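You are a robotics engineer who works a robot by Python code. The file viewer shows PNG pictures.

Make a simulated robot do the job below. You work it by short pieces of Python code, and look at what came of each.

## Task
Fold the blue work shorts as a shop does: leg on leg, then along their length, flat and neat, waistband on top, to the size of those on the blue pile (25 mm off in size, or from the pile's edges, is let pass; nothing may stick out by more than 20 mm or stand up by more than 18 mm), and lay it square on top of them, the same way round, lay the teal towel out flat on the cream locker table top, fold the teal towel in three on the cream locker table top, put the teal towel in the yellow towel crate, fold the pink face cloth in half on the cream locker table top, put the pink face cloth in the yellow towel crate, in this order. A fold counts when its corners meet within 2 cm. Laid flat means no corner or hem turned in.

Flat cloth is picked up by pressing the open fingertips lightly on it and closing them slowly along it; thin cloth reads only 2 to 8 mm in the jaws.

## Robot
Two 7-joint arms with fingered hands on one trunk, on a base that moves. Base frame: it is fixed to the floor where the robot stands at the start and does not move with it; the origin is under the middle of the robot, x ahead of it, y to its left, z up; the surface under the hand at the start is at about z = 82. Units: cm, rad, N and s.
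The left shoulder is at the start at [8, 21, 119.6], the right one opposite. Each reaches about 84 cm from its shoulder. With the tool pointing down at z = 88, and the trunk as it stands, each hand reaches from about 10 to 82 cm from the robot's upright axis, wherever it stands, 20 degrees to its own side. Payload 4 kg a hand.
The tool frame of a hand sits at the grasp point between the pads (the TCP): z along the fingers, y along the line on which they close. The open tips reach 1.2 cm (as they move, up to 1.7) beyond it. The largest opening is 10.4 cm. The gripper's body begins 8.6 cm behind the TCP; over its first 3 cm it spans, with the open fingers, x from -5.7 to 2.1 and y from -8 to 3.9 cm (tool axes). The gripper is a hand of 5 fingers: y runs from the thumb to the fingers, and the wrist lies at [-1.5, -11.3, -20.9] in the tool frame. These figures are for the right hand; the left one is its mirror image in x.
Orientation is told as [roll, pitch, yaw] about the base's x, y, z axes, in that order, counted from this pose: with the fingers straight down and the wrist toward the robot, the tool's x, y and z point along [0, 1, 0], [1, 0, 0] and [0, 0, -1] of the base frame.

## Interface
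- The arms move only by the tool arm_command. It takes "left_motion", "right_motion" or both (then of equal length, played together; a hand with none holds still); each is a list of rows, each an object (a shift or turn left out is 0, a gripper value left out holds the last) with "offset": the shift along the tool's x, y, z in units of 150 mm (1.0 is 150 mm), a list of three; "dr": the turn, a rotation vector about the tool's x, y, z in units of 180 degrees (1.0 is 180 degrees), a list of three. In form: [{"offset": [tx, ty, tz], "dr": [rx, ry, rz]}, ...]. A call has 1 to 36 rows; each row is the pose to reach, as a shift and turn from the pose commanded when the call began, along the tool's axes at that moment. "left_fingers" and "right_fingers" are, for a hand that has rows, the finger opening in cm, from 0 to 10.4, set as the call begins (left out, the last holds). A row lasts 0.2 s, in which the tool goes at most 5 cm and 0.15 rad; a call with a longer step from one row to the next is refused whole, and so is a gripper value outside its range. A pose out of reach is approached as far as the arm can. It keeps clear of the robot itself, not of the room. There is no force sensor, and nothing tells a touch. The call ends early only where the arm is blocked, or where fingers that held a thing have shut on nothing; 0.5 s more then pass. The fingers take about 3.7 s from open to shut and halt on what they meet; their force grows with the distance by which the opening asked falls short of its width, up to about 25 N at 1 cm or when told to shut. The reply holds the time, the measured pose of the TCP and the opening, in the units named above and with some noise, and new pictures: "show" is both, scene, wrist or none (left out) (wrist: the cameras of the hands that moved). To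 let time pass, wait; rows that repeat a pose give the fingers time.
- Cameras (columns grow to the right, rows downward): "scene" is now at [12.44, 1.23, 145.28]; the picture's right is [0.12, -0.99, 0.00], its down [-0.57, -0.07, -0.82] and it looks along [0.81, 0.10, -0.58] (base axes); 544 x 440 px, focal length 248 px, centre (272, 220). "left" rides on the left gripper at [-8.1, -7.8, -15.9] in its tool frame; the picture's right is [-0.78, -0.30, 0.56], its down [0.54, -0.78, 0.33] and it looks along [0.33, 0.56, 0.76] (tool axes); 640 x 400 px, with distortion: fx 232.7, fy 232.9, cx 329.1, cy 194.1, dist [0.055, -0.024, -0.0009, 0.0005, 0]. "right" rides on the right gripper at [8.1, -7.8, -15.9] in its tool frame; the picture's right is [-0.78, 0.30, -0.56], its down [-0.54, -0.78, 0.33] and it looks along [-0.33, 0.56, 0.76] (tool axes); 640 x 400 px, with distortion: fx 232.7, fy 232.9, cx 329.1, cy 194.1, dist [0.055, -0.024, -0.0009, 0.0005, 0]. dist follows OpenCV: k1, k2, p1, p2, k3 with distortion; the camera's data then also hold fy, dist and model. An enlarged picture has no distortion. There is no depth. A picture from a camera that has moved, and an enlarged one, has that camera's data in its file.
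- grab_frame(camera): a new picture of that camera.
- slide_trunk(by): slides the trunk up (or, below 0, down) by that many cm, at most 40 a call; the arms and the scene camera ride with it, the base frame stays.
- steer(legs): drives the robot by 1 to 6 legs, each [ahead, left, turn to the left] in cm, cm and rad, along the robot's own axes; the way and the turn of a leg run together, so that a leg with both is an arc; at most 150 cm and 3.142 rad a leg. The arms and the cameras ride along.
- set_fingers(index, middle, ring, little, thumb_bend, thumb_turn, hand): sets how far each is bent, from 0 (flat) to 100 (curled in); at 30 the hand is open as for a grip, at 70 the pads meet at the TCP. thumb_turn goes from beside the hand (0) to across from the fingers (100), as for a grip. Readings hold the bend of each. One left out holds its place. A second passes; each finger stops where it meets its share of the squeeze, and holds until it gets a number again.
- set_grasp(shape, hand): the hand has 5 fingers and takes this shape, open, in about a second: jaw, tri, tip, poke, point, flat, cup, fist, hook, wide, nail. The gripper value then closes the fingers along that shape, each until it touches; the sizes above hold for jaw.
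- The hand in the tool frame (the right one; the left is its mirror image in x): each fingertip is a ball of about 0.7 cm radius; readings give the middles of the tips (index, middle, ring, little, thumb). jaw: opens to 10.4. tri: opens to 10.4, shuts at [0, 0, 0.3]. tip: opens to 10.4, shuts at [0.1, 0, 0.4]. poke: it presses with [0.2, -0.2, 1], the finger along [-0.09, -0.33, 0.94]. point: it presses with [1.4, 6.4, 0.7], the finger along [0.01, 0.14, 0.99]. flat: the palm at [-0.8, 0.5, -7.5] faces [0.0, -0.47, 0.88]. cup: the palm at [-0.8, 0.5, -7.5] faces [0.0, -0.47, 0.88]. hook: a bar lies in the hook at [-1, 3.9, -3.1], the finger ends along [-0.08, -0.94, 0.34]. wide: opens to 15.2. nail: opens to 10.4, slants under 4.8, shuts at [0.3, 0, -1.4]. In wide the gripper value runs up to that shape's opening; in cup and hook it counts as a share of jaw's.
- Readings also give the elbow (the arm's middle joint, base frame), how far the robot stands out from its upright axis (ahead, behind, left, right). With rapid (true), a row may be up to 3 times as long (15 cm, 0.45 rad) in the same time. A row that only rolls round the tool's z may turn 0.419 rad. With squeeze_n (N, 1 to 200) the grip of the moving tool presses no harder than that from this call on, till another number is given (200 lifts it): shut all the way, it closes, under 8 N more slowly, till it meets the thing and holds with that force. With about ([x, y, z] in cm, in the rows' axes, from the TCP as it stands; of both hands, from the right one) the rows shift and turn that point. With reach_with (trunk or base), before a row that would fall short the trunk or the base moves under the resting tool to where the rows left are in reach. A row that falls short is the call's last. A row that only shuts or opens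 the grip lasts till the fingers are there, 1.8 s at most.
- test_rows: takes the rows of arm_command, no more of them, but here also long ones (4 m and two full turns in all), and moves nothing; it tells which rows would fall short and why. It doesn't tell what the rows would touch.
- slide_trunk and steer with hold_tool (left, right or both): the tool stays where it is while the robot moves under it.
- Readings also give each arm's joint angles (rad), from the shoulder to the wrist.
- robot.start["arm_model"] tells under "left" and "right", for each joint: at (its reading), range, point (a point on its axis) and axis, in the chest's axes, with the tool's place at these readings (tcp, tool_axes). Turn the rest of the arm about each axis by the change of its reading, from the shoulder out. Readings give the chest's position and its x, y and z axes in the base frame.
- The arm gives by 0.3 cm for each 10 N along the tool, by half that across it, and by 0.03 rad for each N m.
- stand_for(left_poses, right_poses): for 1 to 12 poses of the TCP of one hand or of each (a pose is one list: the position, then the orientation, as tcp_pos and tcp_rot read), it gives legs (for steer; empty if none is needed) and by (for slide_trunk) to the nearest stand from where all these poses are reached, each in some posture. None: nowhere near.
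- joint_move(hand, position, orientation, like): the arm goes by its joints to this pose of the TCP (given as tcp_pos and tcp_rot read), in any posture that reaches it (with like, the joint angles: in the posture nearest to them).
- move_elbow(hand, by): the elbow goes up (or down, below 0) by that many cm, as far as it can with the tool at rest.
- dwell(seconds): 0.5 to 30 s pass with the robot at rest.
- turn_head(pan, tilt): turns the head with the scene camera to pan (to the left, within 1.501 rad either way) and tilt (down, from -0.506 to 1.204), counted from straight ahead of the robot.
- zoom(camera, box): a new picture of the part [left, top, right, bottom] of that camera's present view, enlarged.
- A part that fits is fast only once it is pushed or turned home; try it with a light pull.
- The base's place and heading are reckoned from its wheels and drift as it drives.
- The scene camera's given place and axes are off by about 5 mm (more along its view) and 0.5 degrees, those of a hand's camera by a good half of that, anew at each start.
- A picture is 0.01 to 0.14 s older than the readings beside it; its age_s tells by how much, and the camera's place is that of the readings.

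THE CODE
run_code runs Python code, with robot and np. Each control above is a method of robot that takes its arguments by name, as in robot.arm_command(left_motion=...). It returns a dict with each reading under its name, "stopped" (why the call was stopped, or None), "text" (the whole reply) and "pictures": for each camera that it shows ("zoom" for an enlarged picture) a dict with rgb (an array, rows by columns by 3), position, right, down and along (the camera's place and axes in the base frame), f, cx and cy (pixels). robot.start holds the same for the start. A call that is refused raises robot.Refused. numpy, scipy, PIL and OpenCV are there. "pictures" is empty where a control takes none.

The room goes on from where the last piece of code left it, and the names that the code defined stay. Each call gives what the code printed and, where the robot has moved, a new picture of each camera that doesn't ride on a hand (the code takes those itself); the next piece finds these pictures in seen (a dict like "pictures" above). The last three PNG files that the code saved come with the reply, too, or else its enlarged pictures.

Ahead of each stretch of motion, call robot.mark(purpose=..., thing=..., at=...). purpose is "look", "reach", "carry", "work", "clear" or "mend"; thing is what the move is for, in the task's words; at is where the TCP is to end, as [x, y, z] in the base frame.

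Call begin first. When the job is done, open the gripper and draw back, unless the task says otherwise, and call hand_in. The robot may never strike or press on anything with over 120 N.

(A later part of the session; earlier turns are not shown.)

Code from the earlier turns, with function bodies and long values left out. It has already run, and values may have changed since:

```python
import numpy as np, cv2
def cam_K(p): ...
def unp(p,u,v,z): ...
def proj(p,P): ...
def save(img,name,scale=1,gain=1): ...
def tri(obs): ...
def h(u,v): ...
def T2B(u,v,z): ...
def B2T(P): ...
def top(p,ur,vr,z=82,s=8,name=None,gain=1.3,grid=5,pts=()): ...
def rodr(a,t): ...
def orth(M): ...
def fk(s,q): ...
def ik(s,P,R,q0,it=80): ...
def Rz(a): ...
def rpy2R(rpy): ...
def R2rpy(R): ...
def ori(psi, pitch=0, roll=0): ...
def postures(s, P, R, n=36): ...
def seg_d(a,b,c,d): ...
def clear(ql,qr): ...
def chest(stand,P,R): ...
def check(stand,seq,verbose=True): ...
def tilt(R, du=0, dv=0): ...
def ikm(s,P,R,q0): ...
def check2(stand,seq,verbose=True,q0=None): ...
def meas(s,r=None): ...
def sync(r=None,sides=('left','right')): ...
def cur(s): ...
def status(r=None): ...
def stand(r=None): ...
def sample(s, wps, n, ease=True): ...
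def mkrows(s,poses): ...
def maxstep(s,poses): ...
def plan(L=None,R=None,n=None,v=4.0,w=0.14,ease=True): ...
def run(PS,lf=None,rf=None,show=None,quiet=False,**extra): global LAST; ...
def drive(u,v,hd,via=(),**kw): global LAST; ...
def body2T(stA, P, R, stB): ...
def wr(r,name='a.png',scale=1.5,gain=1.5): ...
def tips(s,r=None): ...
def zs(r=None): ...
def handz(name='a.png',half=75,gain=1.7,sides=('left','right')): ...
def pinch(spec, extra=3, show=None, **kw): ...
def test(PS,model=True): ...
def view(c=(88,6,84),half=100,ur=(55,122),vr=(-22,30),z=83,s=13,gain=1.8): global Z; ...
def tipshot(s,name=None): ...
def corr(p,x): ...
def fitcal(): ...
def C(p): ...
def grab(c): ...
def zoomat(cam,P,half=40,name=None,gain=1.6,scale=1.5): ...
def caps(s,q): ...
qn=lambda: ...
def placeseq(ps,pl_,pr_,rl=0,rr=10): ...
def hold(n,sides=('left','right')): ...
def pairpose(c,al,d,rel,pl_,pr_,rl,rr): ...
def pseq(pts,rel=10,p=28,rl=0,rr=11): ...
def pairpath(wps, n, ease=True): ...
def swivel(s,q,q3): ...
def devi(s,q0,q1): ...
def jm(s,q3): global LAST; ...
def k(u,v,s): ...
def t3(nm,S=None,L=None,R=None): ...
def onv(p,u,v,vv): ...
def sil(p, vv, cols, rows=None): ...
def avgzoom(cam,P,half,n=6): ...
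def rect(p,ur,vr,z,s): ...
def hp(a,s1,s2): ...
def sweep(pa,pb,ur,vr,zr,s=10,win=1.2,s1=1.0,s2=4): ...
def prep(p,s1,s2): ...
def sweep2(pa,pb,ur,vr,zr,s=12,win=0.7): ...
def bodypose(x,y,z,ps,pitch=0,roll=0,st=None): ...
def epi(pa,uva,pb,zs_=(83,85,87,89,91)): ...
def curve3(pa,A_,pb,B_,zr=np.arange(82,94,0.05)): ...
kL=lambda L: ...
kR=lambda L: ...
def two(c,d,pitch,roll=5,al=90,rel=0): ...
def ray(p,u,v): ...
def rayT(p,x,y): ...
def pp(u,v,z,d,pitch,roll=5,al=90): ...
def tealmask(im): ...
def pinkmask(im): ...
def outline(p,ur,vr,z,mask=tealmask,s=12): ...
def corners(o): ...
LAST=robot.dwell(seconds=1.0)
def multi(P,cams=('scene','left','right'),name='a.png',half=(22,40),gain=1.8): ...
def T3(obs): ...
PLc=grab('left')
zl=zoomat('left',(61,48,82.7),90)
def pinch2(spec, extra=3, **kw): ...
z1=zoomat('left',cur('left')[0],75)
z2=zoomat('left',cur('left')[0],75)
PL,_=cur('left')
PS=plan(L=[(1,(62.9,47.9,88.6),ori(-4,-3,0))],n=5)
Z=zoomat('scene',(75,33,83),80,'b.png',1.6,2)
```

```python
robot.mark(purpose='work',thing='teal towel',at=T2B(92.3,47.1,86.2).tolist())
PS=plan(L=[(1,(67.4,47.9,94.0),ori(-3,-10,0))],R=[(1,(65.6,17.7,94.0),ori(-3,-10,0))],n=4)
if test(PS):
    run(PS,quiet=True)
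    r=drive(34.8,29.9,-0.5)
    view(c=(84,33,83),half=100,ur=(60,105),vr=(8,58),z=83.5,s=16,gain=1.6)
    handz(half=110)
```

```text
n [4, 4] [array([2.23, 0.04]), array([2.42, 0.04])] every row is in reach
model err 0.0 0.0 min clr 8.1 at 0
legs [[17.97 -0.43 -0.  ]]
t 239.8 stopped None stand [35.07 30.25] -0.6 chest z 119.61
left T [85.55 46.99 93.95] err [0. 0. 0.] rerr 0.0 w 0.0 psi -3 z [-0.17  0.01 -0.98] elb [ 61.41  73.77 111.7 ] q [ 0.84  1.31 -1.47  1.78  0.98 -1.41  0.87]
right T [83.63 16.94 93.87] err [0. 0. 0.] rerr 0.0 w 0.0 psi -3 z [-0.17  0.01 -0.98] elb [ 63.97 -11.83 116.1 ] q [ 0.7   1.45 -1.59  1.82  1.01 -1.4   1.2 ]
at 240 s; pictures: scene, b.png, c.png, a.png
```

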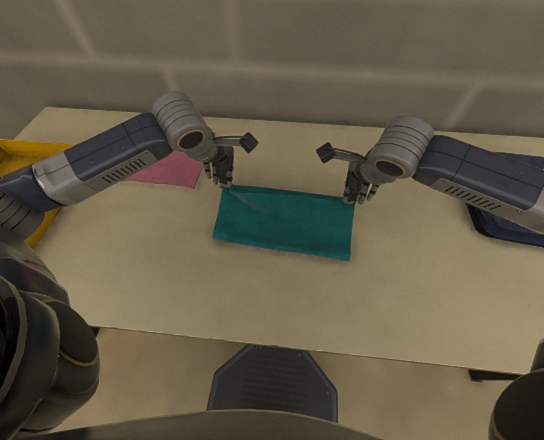

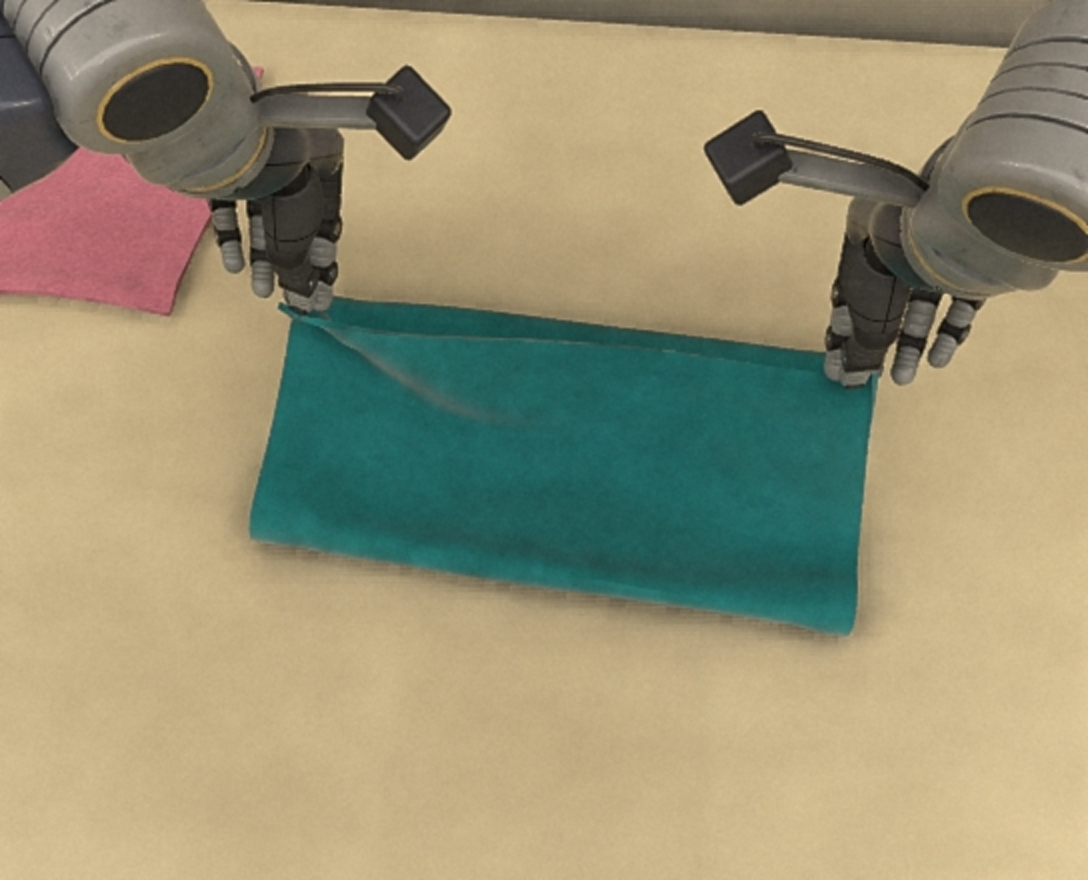

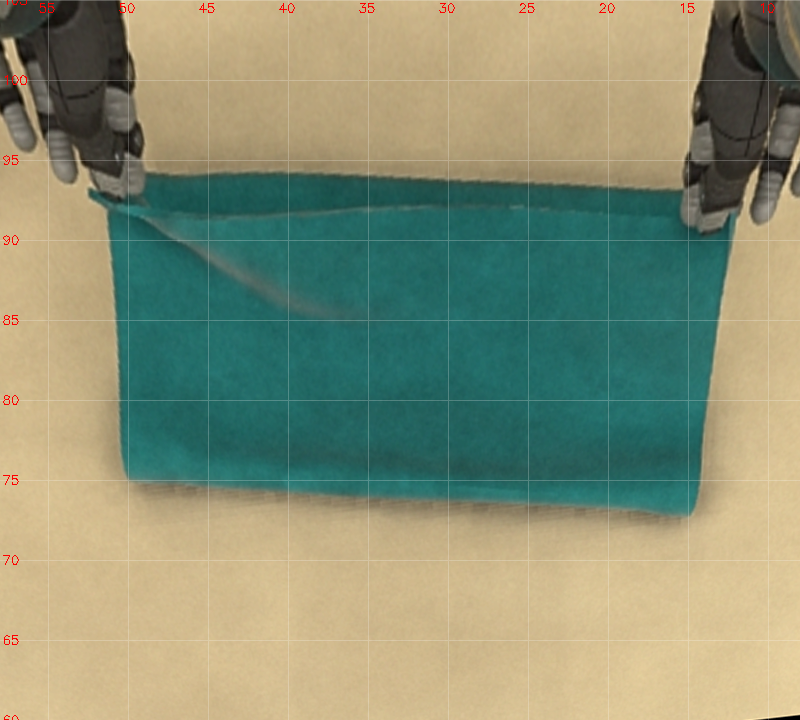

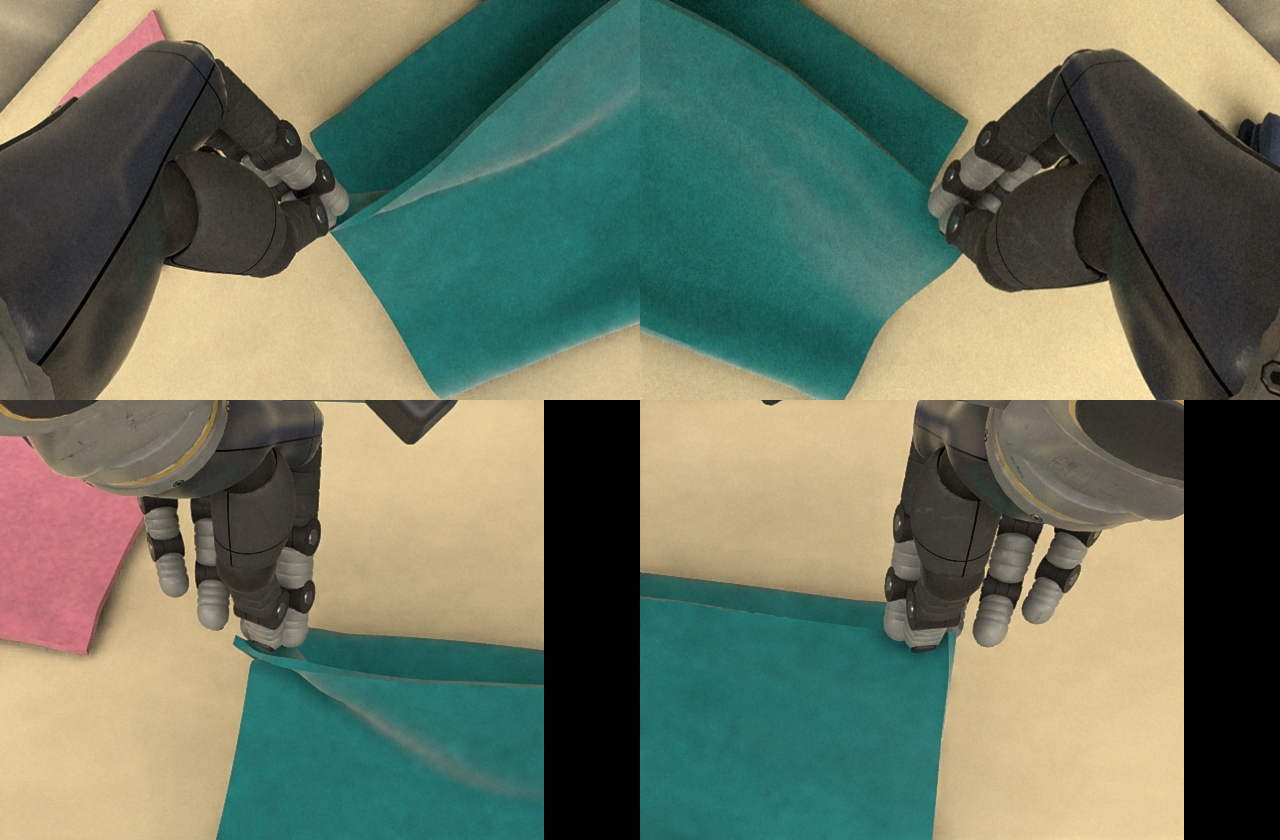

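```python
PS=plan(L=[(0.55,(89.6,47.1,90.4),ori(-2,-19,0)),(1,(91.6,47.1,86.3),ori(-2,-25,0))],R=[(0.55,(88.4,16.8,90.4),ori(-2,-19,0)),(1,(90.9,16.7,86.3),ori(-2,-25,0))],n=8)
if test(PS):
    run(PS)
    view(c=(84,32,83),half=72,ur=(65,102),vr=(8,56),z=84,s=18,gain=1.7)
    handz(half=90)
```

```text
n [8, 8] [array([1.62, 0.05]), array([1.76, 0.05])] every row is in reach
model err 0.0 0.0 min clr 8.2 at 0
t 242.6 stopped None stand [35.07 30.25] -0.6 chest z 119.62
left T [91.54 47.13 86.34] err [-0.06  0.03  0.04] rerr 0.003 w 0.0 psi -2 z [-0.42  0.01 -0.91] elb [ 66.53  67.74 110.4 ] q [ 0.57  1.26 -1.47  1.19  1.13 -1.37  0.61]
right T [90.83 16.71 86.34] err [-0.07  0.01  0.04] rerr 0.005 w 0.0 psi -2 z [-0.42  0.01 -0.91] elb [ 67.84  -5.99 113.1 ] q [ 0.46  1.35 -1.6   1.19  1.22 -1.31  0.79]
at 243 s; pictures: scene, b.png, c.png, a.png
```

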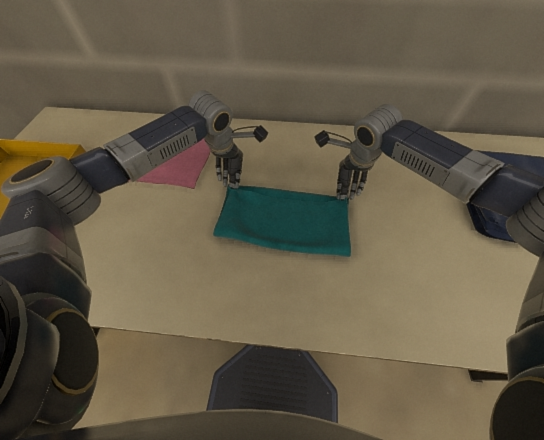

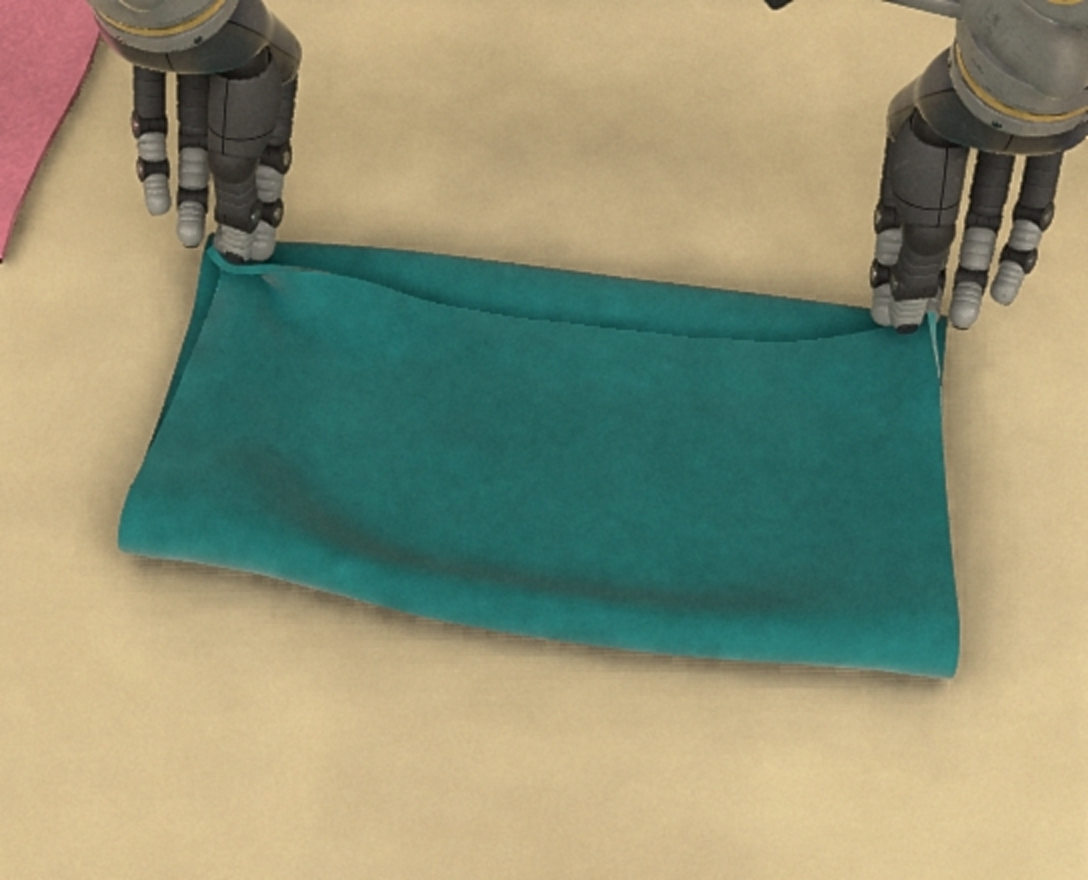

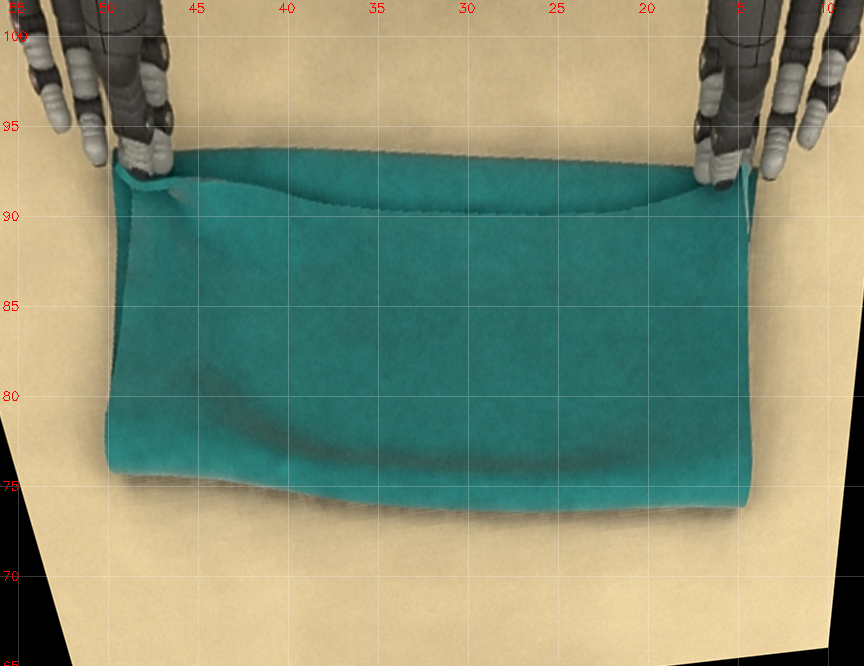

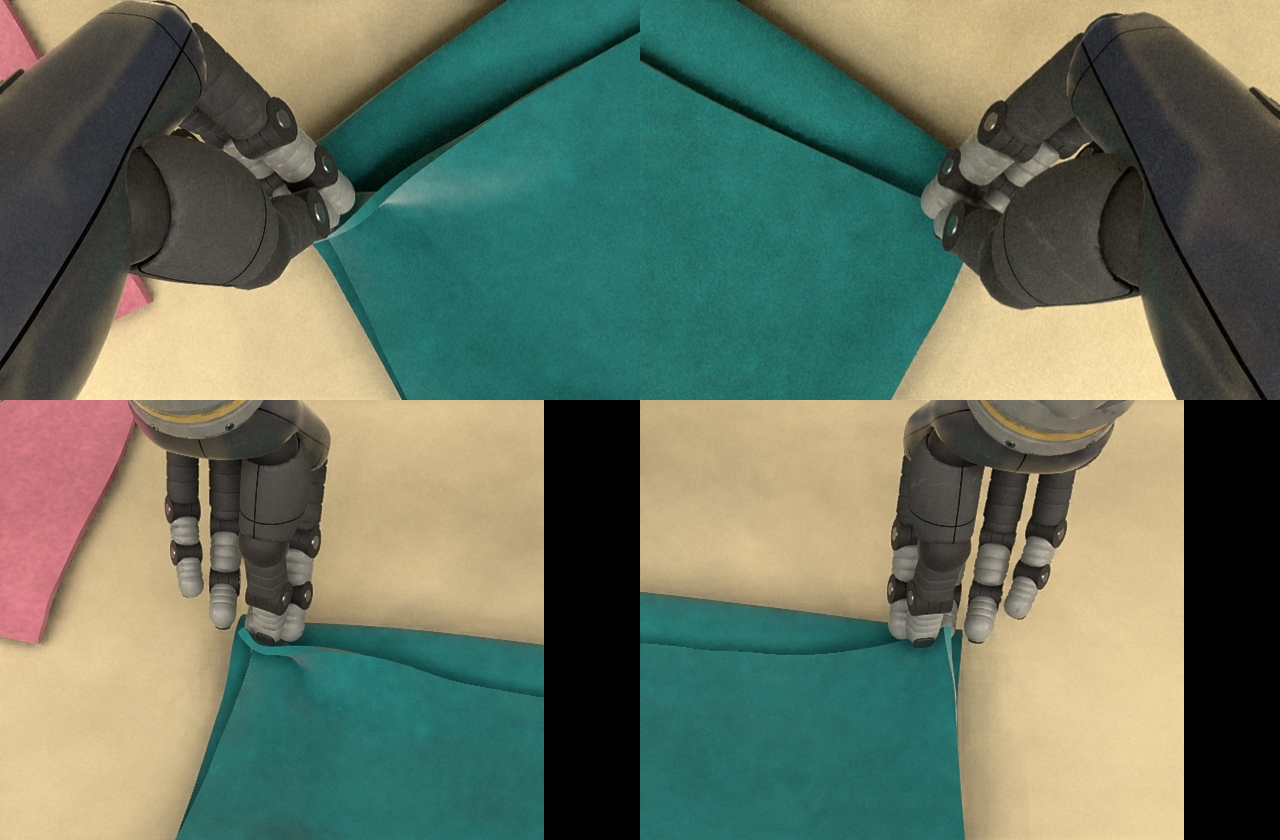

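```python
PS=plan(L=[(1,(92.9,47.5,85.9),ori(-2,-27,0))],R=[(1,(92.4,16.3,85.9),ori(-2,-27,0))],n=4)
run(PS)
view(c=(84,32,83),half=72,ur=(65,102),vr=(8,56),z=84,s=18,gain=1.7)
handz(half=90)
```

```text
t 244.0 stopped None stand [35.07 30.25] -0.6 chest z 119.62
left T [92.85 47.5  85.97] err [-0.05 -0.    0.07] rerr 0.008 w 0.0 psi -2 z [-0.45  0.01 -0.89] elb [ 67.34  66.65 110.5 ] q [ 0.52  1.27 -1.45  1.08  1.16 -1.37  0.54]
right T [92.38 16.39 86.07] err [-0.02  0.09  0.17] rerr 0.004 w 0.0 psi -2 z [-0.45  0.02 -0.89] elb [ 68.64  -4.65 113.  ] q [ 0.41  1.35 -1.57  1.05  1.26 -1.32  0.7 ]
at 244 s; pictures: scene, b.png, c.png, a.png
```

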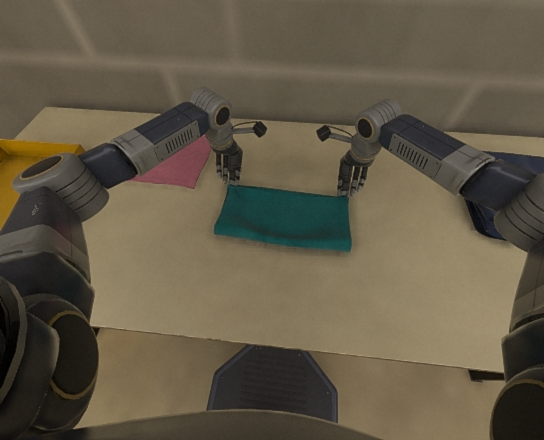

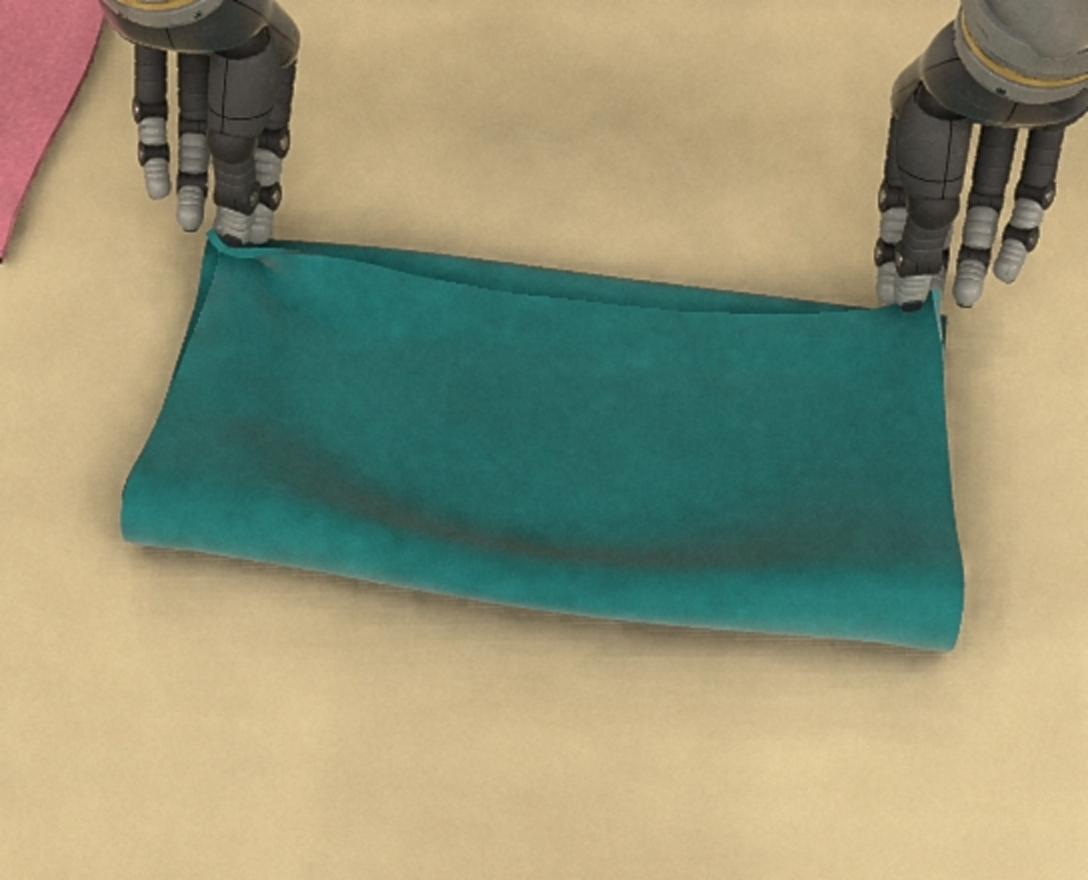

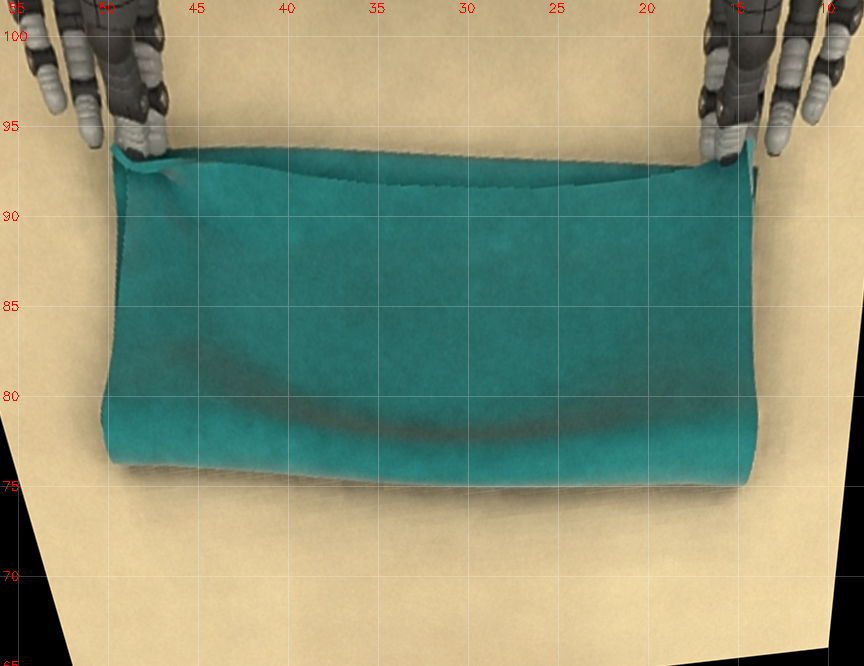

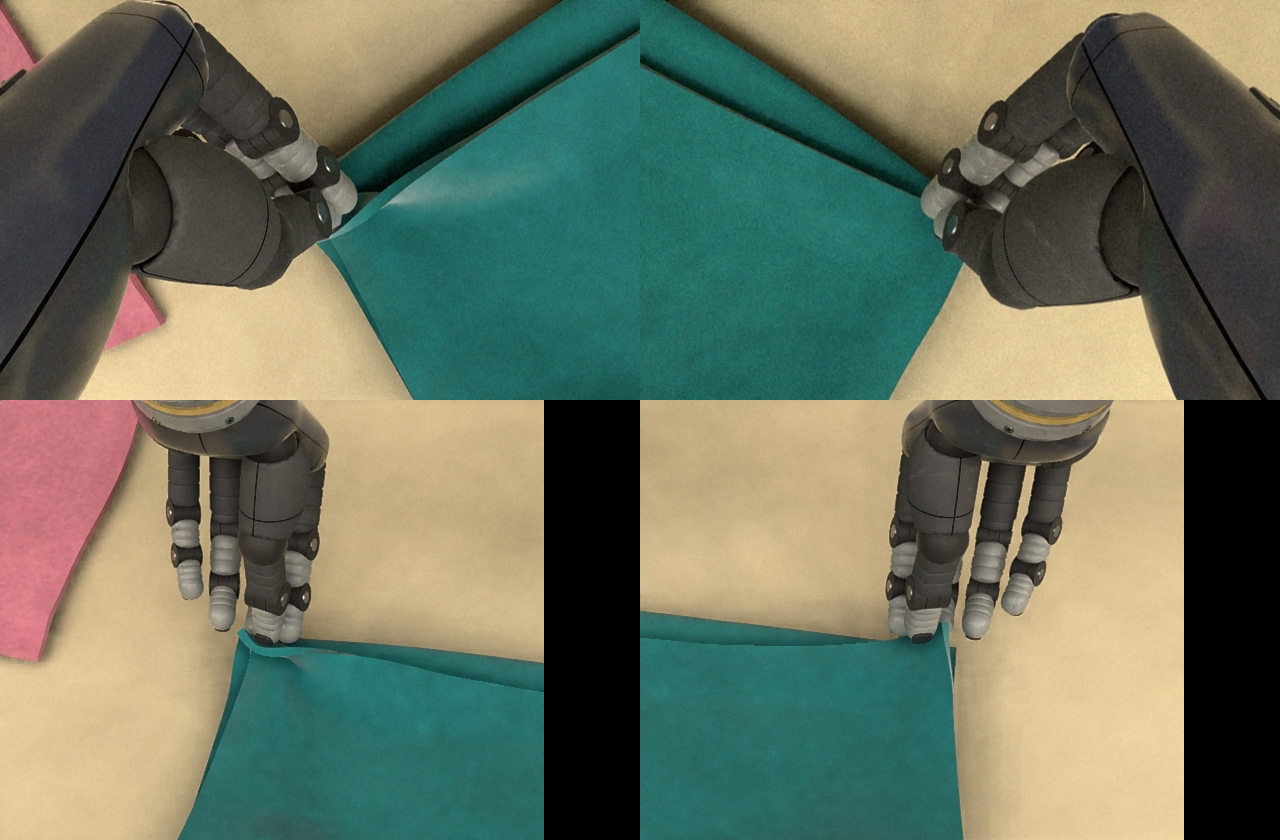

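```python
robot.mark(purpose='clear',thing='teal towel',at=T2B(97,47.5,93).tolist())
PS=plan(L=[(0.3,(93.0,47.5,85.9),ori(-2,-22,0)),(0.62,(96.8,47.8,85.7),ori(-2,-10,0)),(1,(98.5,47.5,93),ori(-2,-4,0))],
        R=[(0.3,(92.5,16.3,85.9),ori(-2,-22,0)),(0.62,(96.0,16.1,85.7),ori(-2,-10,0)),(1,(97.5,16.4,93),ori(-2,-4,0))],n=14,ease=False)
if test(PS):
    run(PS,lf=4.0,rf=4.0)
    view(c=(84,32,83),half=72,ur=(65,102),vr=(8,56),z=84,s=18,gain=1.7)
    zl=zoomat('left',(88,46,84),110);zr=zoomat('right',(87,18,84),110)
    save(np.vstack([zl['rgb'],zr['rgb']]),'a.png',1.5,1.7)
```

```text
n [14, 14] [array([2.09, 0.05]), array([2.09, 0.05])] every row is in reach
model err 0.0 0.0 min clr 9.1 at 13
t 247.3 stopped None stand [35.07 30.25] -0.6 chest z 119.57
left T [98.42 47.52 93.13] err [-0.08  0.02  0.13] rerr 0.006 w 4.05 psi -2 z [-0.06  0.   -1.  ] elb [ 65.93  69.44 112.3 ] q [ 0.63  1.33 -1.43  1.31  0.94 -1.18  0.7 ]
right T [97.41 16.42 93.18] err [-0.09  0.02  0.18] rerr 0.005 w 3.75 psi -2 z [-0.06  0.   -1.  ] elb [ 67.43  -7.52 115.9 ] q [ 0.51  1.45 -1.58  1.32  0.99 -1.16  0.94]
at 247 s; pictures: scene, b.png, c.png, a.png
```

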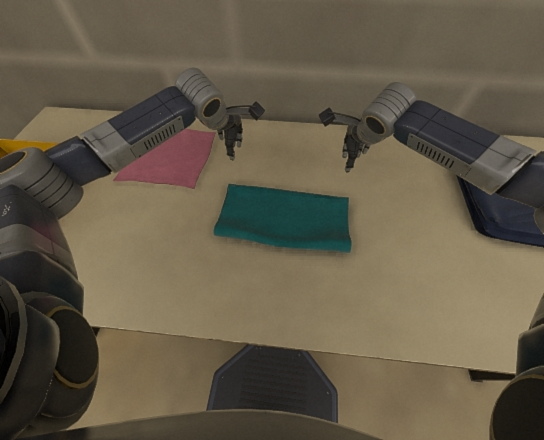

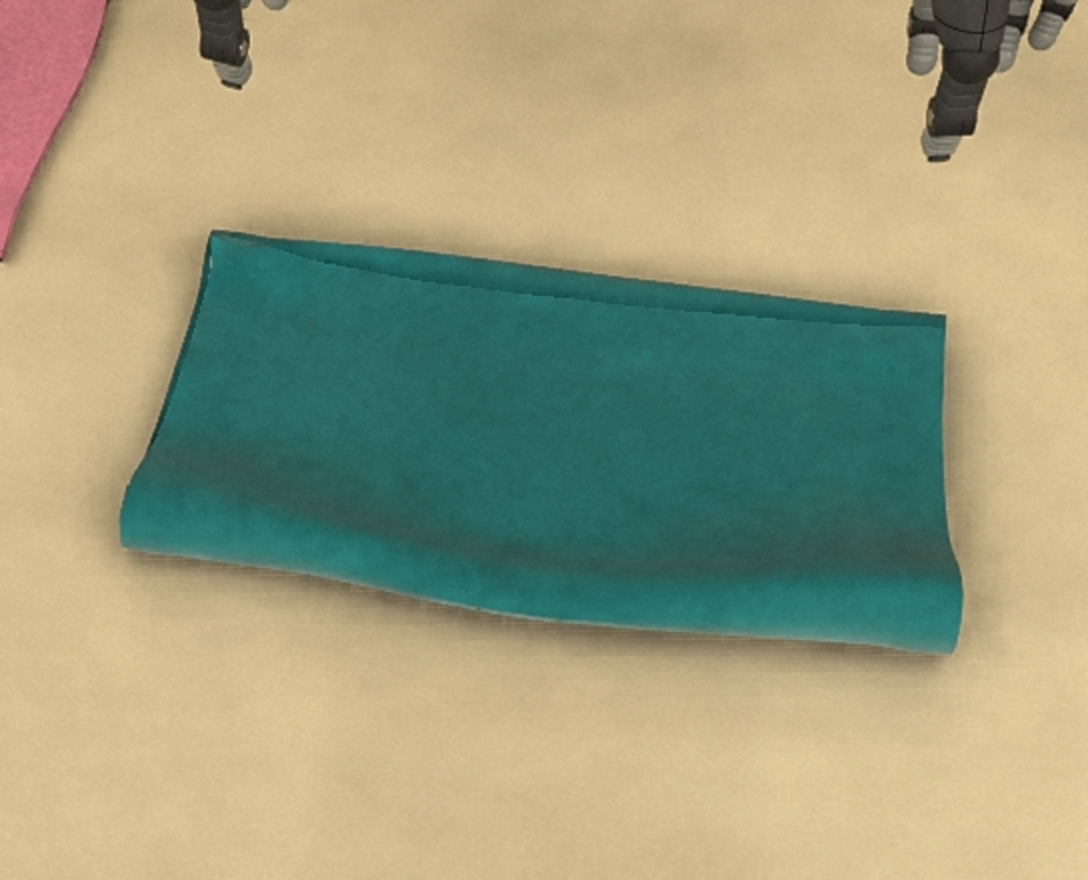

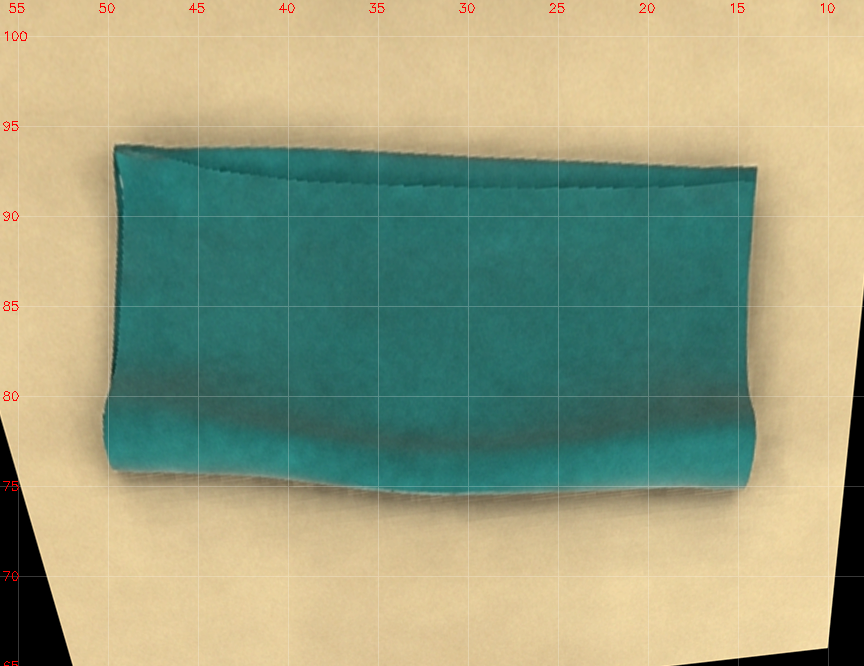

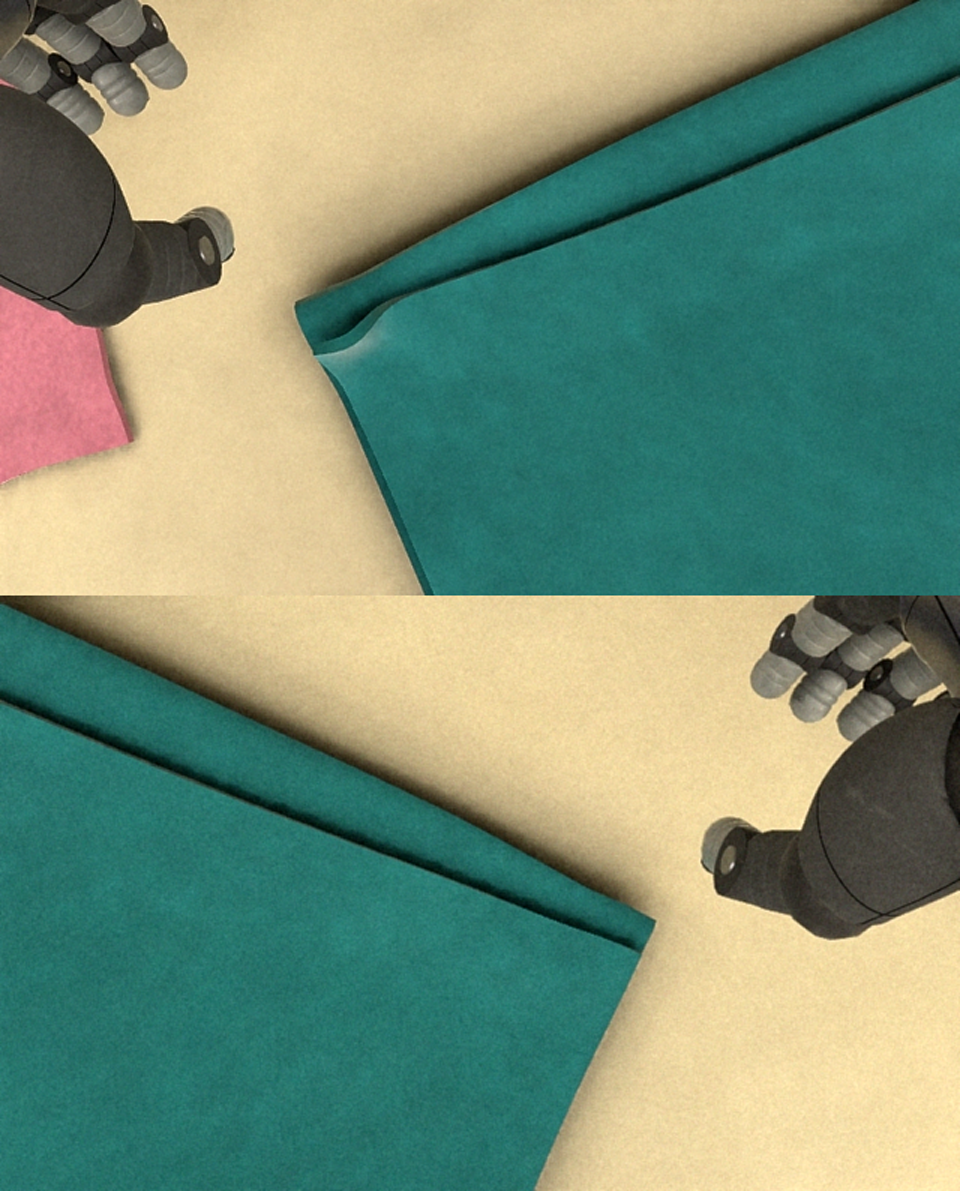

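```python
M1,i1=multi((92.5,48.5,84.5),('scene','left'),half=(16,35));M2,i2=multi((91.8,15,84.2),('scene','right'),half=(16,35))
save(np.vstack([i1,i2]),'a.png',1,2.0)
M3,i1=multi((77,49,84.5),('scene','left'),half=(20,50));M4,i2=multi((76,15,84.2),('scene','right'),half=(20,50))
save(np.vstack([i1,i2]),'b.png',1,2.0)
```

```text
at 247 s; pictures: a.png, b.png
```

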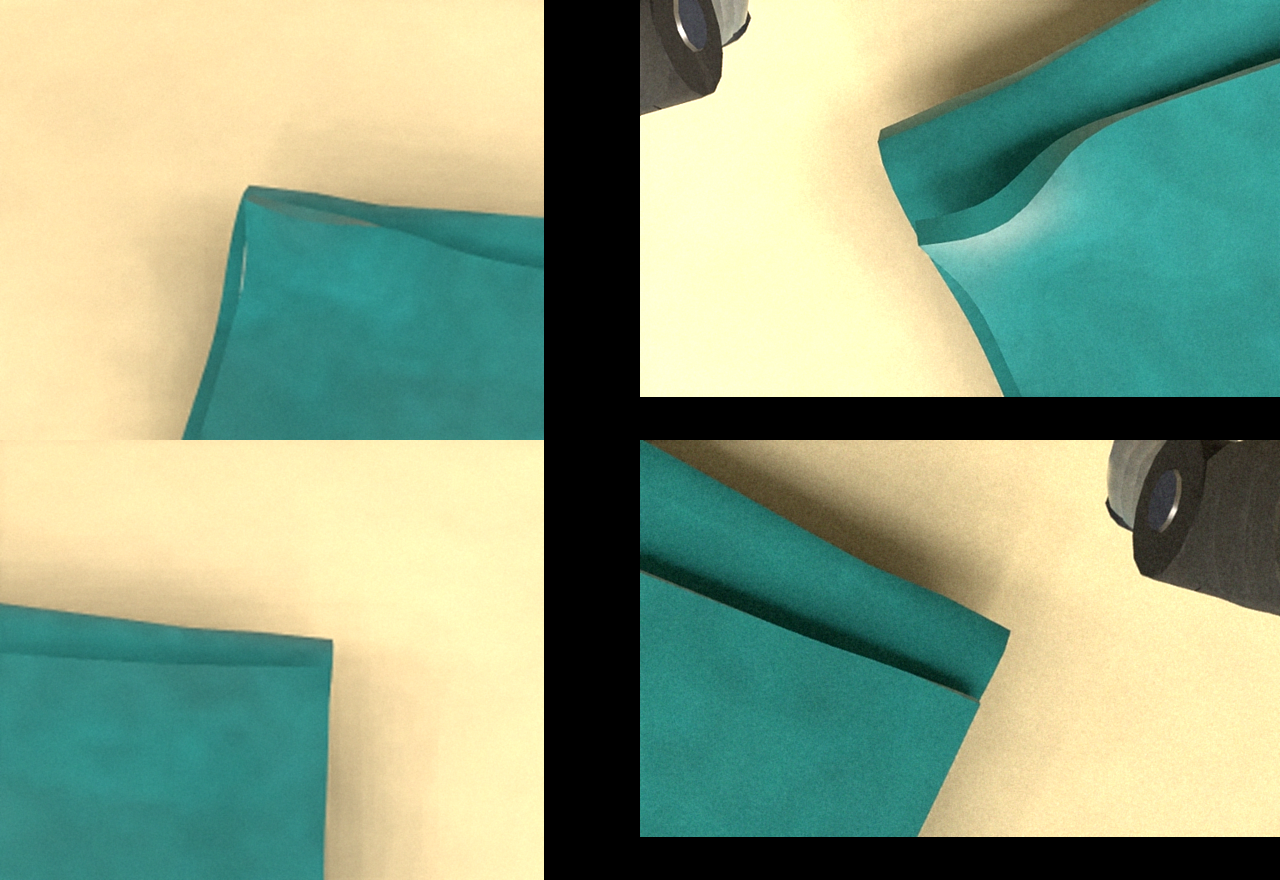

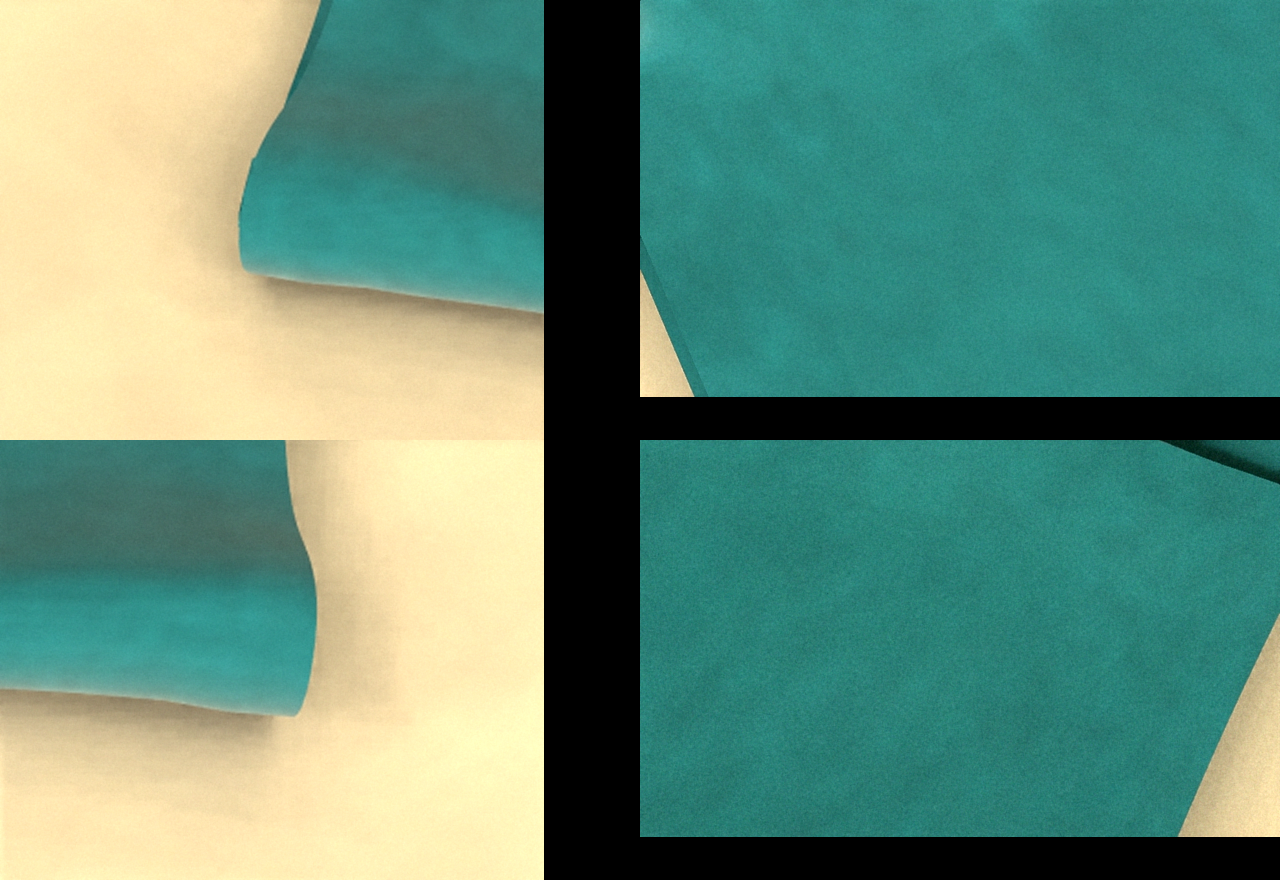

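```python
print('top corner L',T3([(M1['scene'],248,197),(M1['left'],919-640,244)]),T3([(M1['scene'],249,187),(M1['left'],917-640,221)]))
print('top corner R',T3([(M2['scene'],331,665-440),(M2['right'],979-640,701-440)]))
for z in (83.2,83.6,84):
    print(z,'apex L',B2T(unp(M1['left'],880-640,135,z)),'apex R',B2T(unp(M2['right'],1010-640,632-440,z)),B2T(unp(M2['scene'],333,641-440,z)))
PLc=grab('left');PRc=grab('right');save(np.vstack([PLc['rgb'],PRc['rgb']]),'a.png',1.5,1.7)
```

```text
top corner L (array([92.17, 48.99, 85.76]), [[-3.0, -1.1], [4.0, -1.4]]) (array([92.49, 48.98, 85.66]), [[0.6, 0.3], [-0.6, 0.2]])
top corner R (array([91.11, 14.41, 84.99]), [[-9.1, 2.4], [10.4, 2.3]])
83.2 apex L [94.18 49.88 83.2 ] apex R [92.36 13.79 83.2 ] [93.29 13.61 83.2 ]
83.6 apex L [94.14 49.72 83.6 ] apex R [92.33 13.96 83.6 ] [92.97 13.73 83.6 ]
84 apex L [94.09 49.57 84.  ] apex R [92.31 14.13 84.  ] [92.64 13.85 84.  ]
at 247 s; pictures: a.png
```

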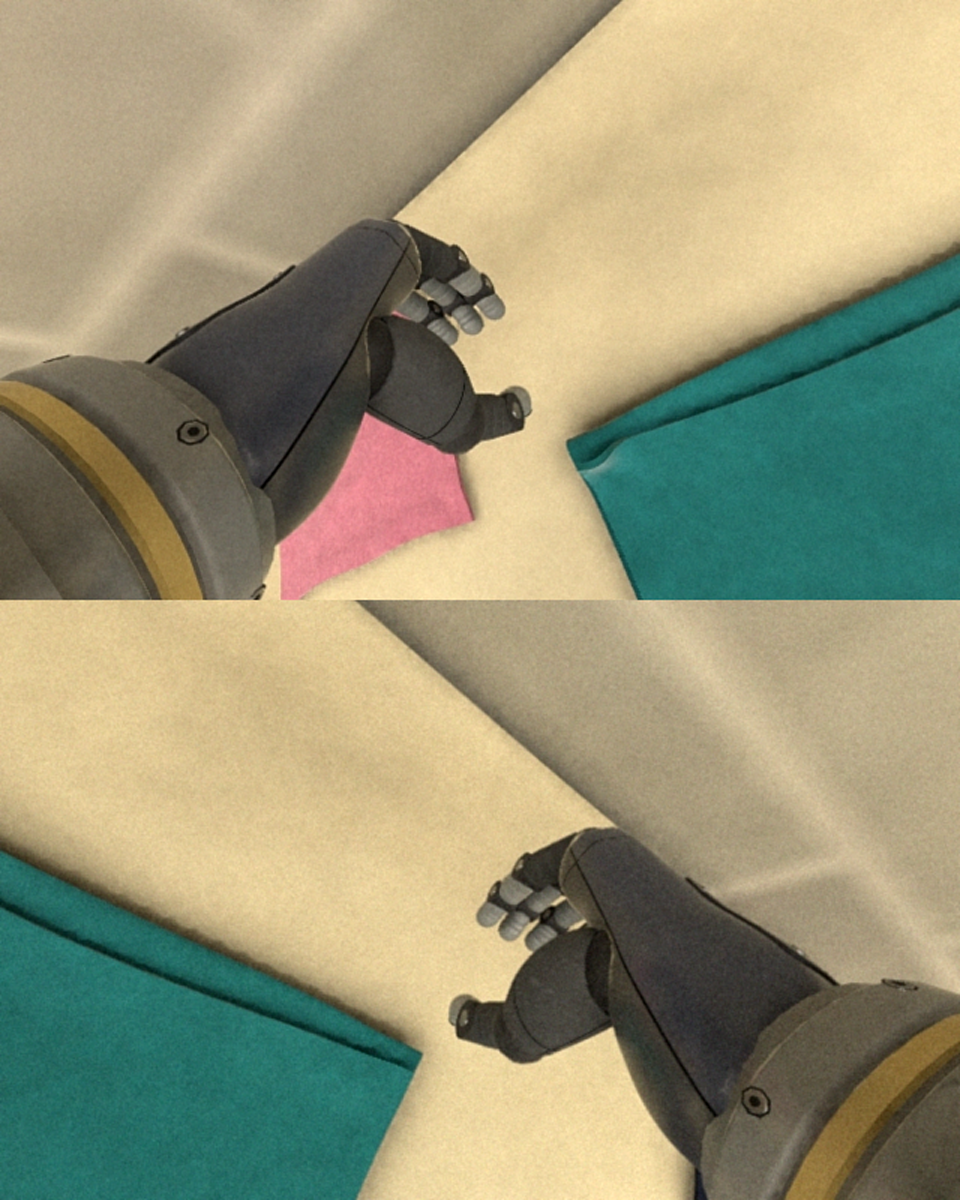

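```python
def av(cam,P,half,n=6):
    zs_=[zoomat(cam,P,half) for _ in range(n)];z=dict(zs_[0]);z['rgb']=np.mean([q['rgb'].astype(float) for q in zs_],0).astype(np.uint8);return z
ZA=av('scene',(78,49.5,84.5),14);ZB=av('scene',(77,14.5,84.5),14)
save(np.hstack([ZA['rgb'],ZB['rgb']]),'a.png',1.3,2.3)
```

```text
at 247 s; pictures: a.png
```

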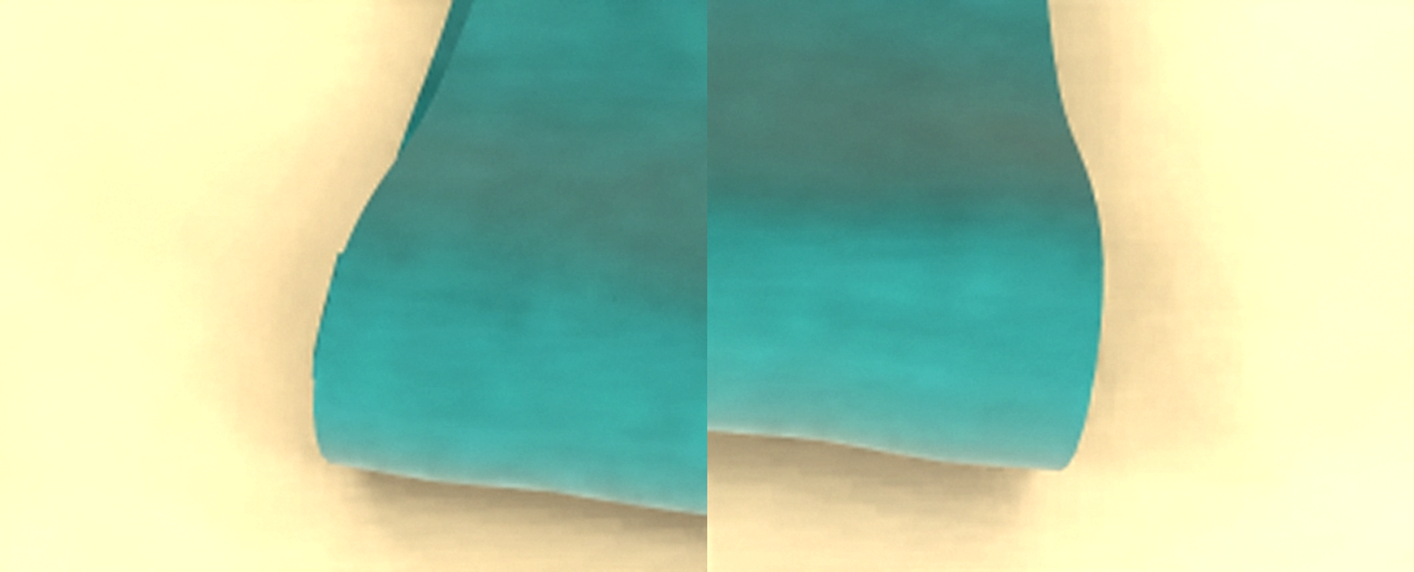

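```python
for z in (84,84.8,85.4,86):
    print(z,'notch',B2T(unp(ZA,338/1.3,254/1.3,z)),'strip end',B2T(unp(ZA,314/1.3,378/1.3,z)),'near sil',B2T(unp(ZA,330/1.3,462/1.3,z)))
for z in (83,84,85,86):
    print(z,'R max',B2T(unp(ZB,1103/1.3-544,260/1.3,z)),'R near sil',B2T(unp(ZB,1062/1.3-544,470/1.3,z)),'R inflect',B2T(unp(ZB,1062/1.3-544,110/1.3,z)))
print(B2T(np.array(ZA['position'])))
```

```text
84 notch [78.94 50.23 84.  ] strip end [77.03 50.09 84.  ] near sil [75.83 49.58 84.  ]
84.8 notch [78.47 49.96 84.8 ] strip end [76.6  49.83 84.8 ] near sil [75.41 49.32 84.8 ]
85.4 notch [78.13 49.76 85.4 ] strip end [76.27 49.62 85.4 ] near sil [75.09 49.13 85.4 ]
86 notch [77.78 49.56 86.  ] strip end [75.95 49.42 86.  ] near sil [74.78 48.93 86.  ]
83 R max [78.41 13.65 83.  ] R near sil [75.33 14.34 83.  ] R inflect [80.61 14.05 83.  ]
84 R max [77.85 13.94 84.  ] R near sil [74.82 14.62 84.  ] R inflect [80.01 14.35 84.  ]
85 R max [77.29 14.24 85.  ] R near sil [74.32 14.91 85.  ] R inflect [79.41 14.64 85.  ]
86 R max [76.74 14.54 86.  ] R near sil [73.81 15.2  86.  ] R inflect [78.82 14.93 86.  ]
[ 46.02  31.02 140.95]
at 247 s; pictures: none, as the robot has not moved
```

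```python
robot.mark(purpose='look',thing='teal towel',at=T2B(92,58,89).tolist())
PS=plan(L=[(0.5,(95.5,54,92),ori(-28,12,0)),(1,(92,58,89),ori(-56,28,0))],R=[(0.5,(94.5,10,92),ori(26,12,0)),(1,(91,6,89),ori(54,28,0))],n=11,w=0.15)
if test(PS):
    run(PS)
    ZL=zoomat('left',(83,49.7,84),85);ZR=zoomat('right',(82,14.3,84),85)
    save(np.vstack([ZL['rgb'],ZR['rgb']]),'a.png',1.7,1.9)
```

```text
n [11, 11] [array([1.62, 0.14]), array([1.61, 0.14])] every row is in reach
model err 0.0 0.0 min clr 11.3 at 0
t 250.0 stopped None stand [35.07 30.25] -0.6 chest z 119.58
left T [91.9  57.99 89.04] err [-0.1  -0.01  0.04] rerr 0.002 w 4.05 psi -56 z [ 0.26 -0.39 -0.88] elb [ 51.8   73.33 101.2 ] q [ 1.14  0.94 -1.22  1.12  1.95 -1.13 -1.37]
right T [90.95  6.01 89.15] err [-0.05  0.01  0.15] rerr 0.008 w 3.75 psi 54 z [ 0.28  0.38 -0.88] elb [ 50.34 -14.66 102.8 ] q [ 1.17  0.99 -1.44  1.27  2.04 -0.92 -1.3 ]
at 250 s; pictures: scene, a.png
```

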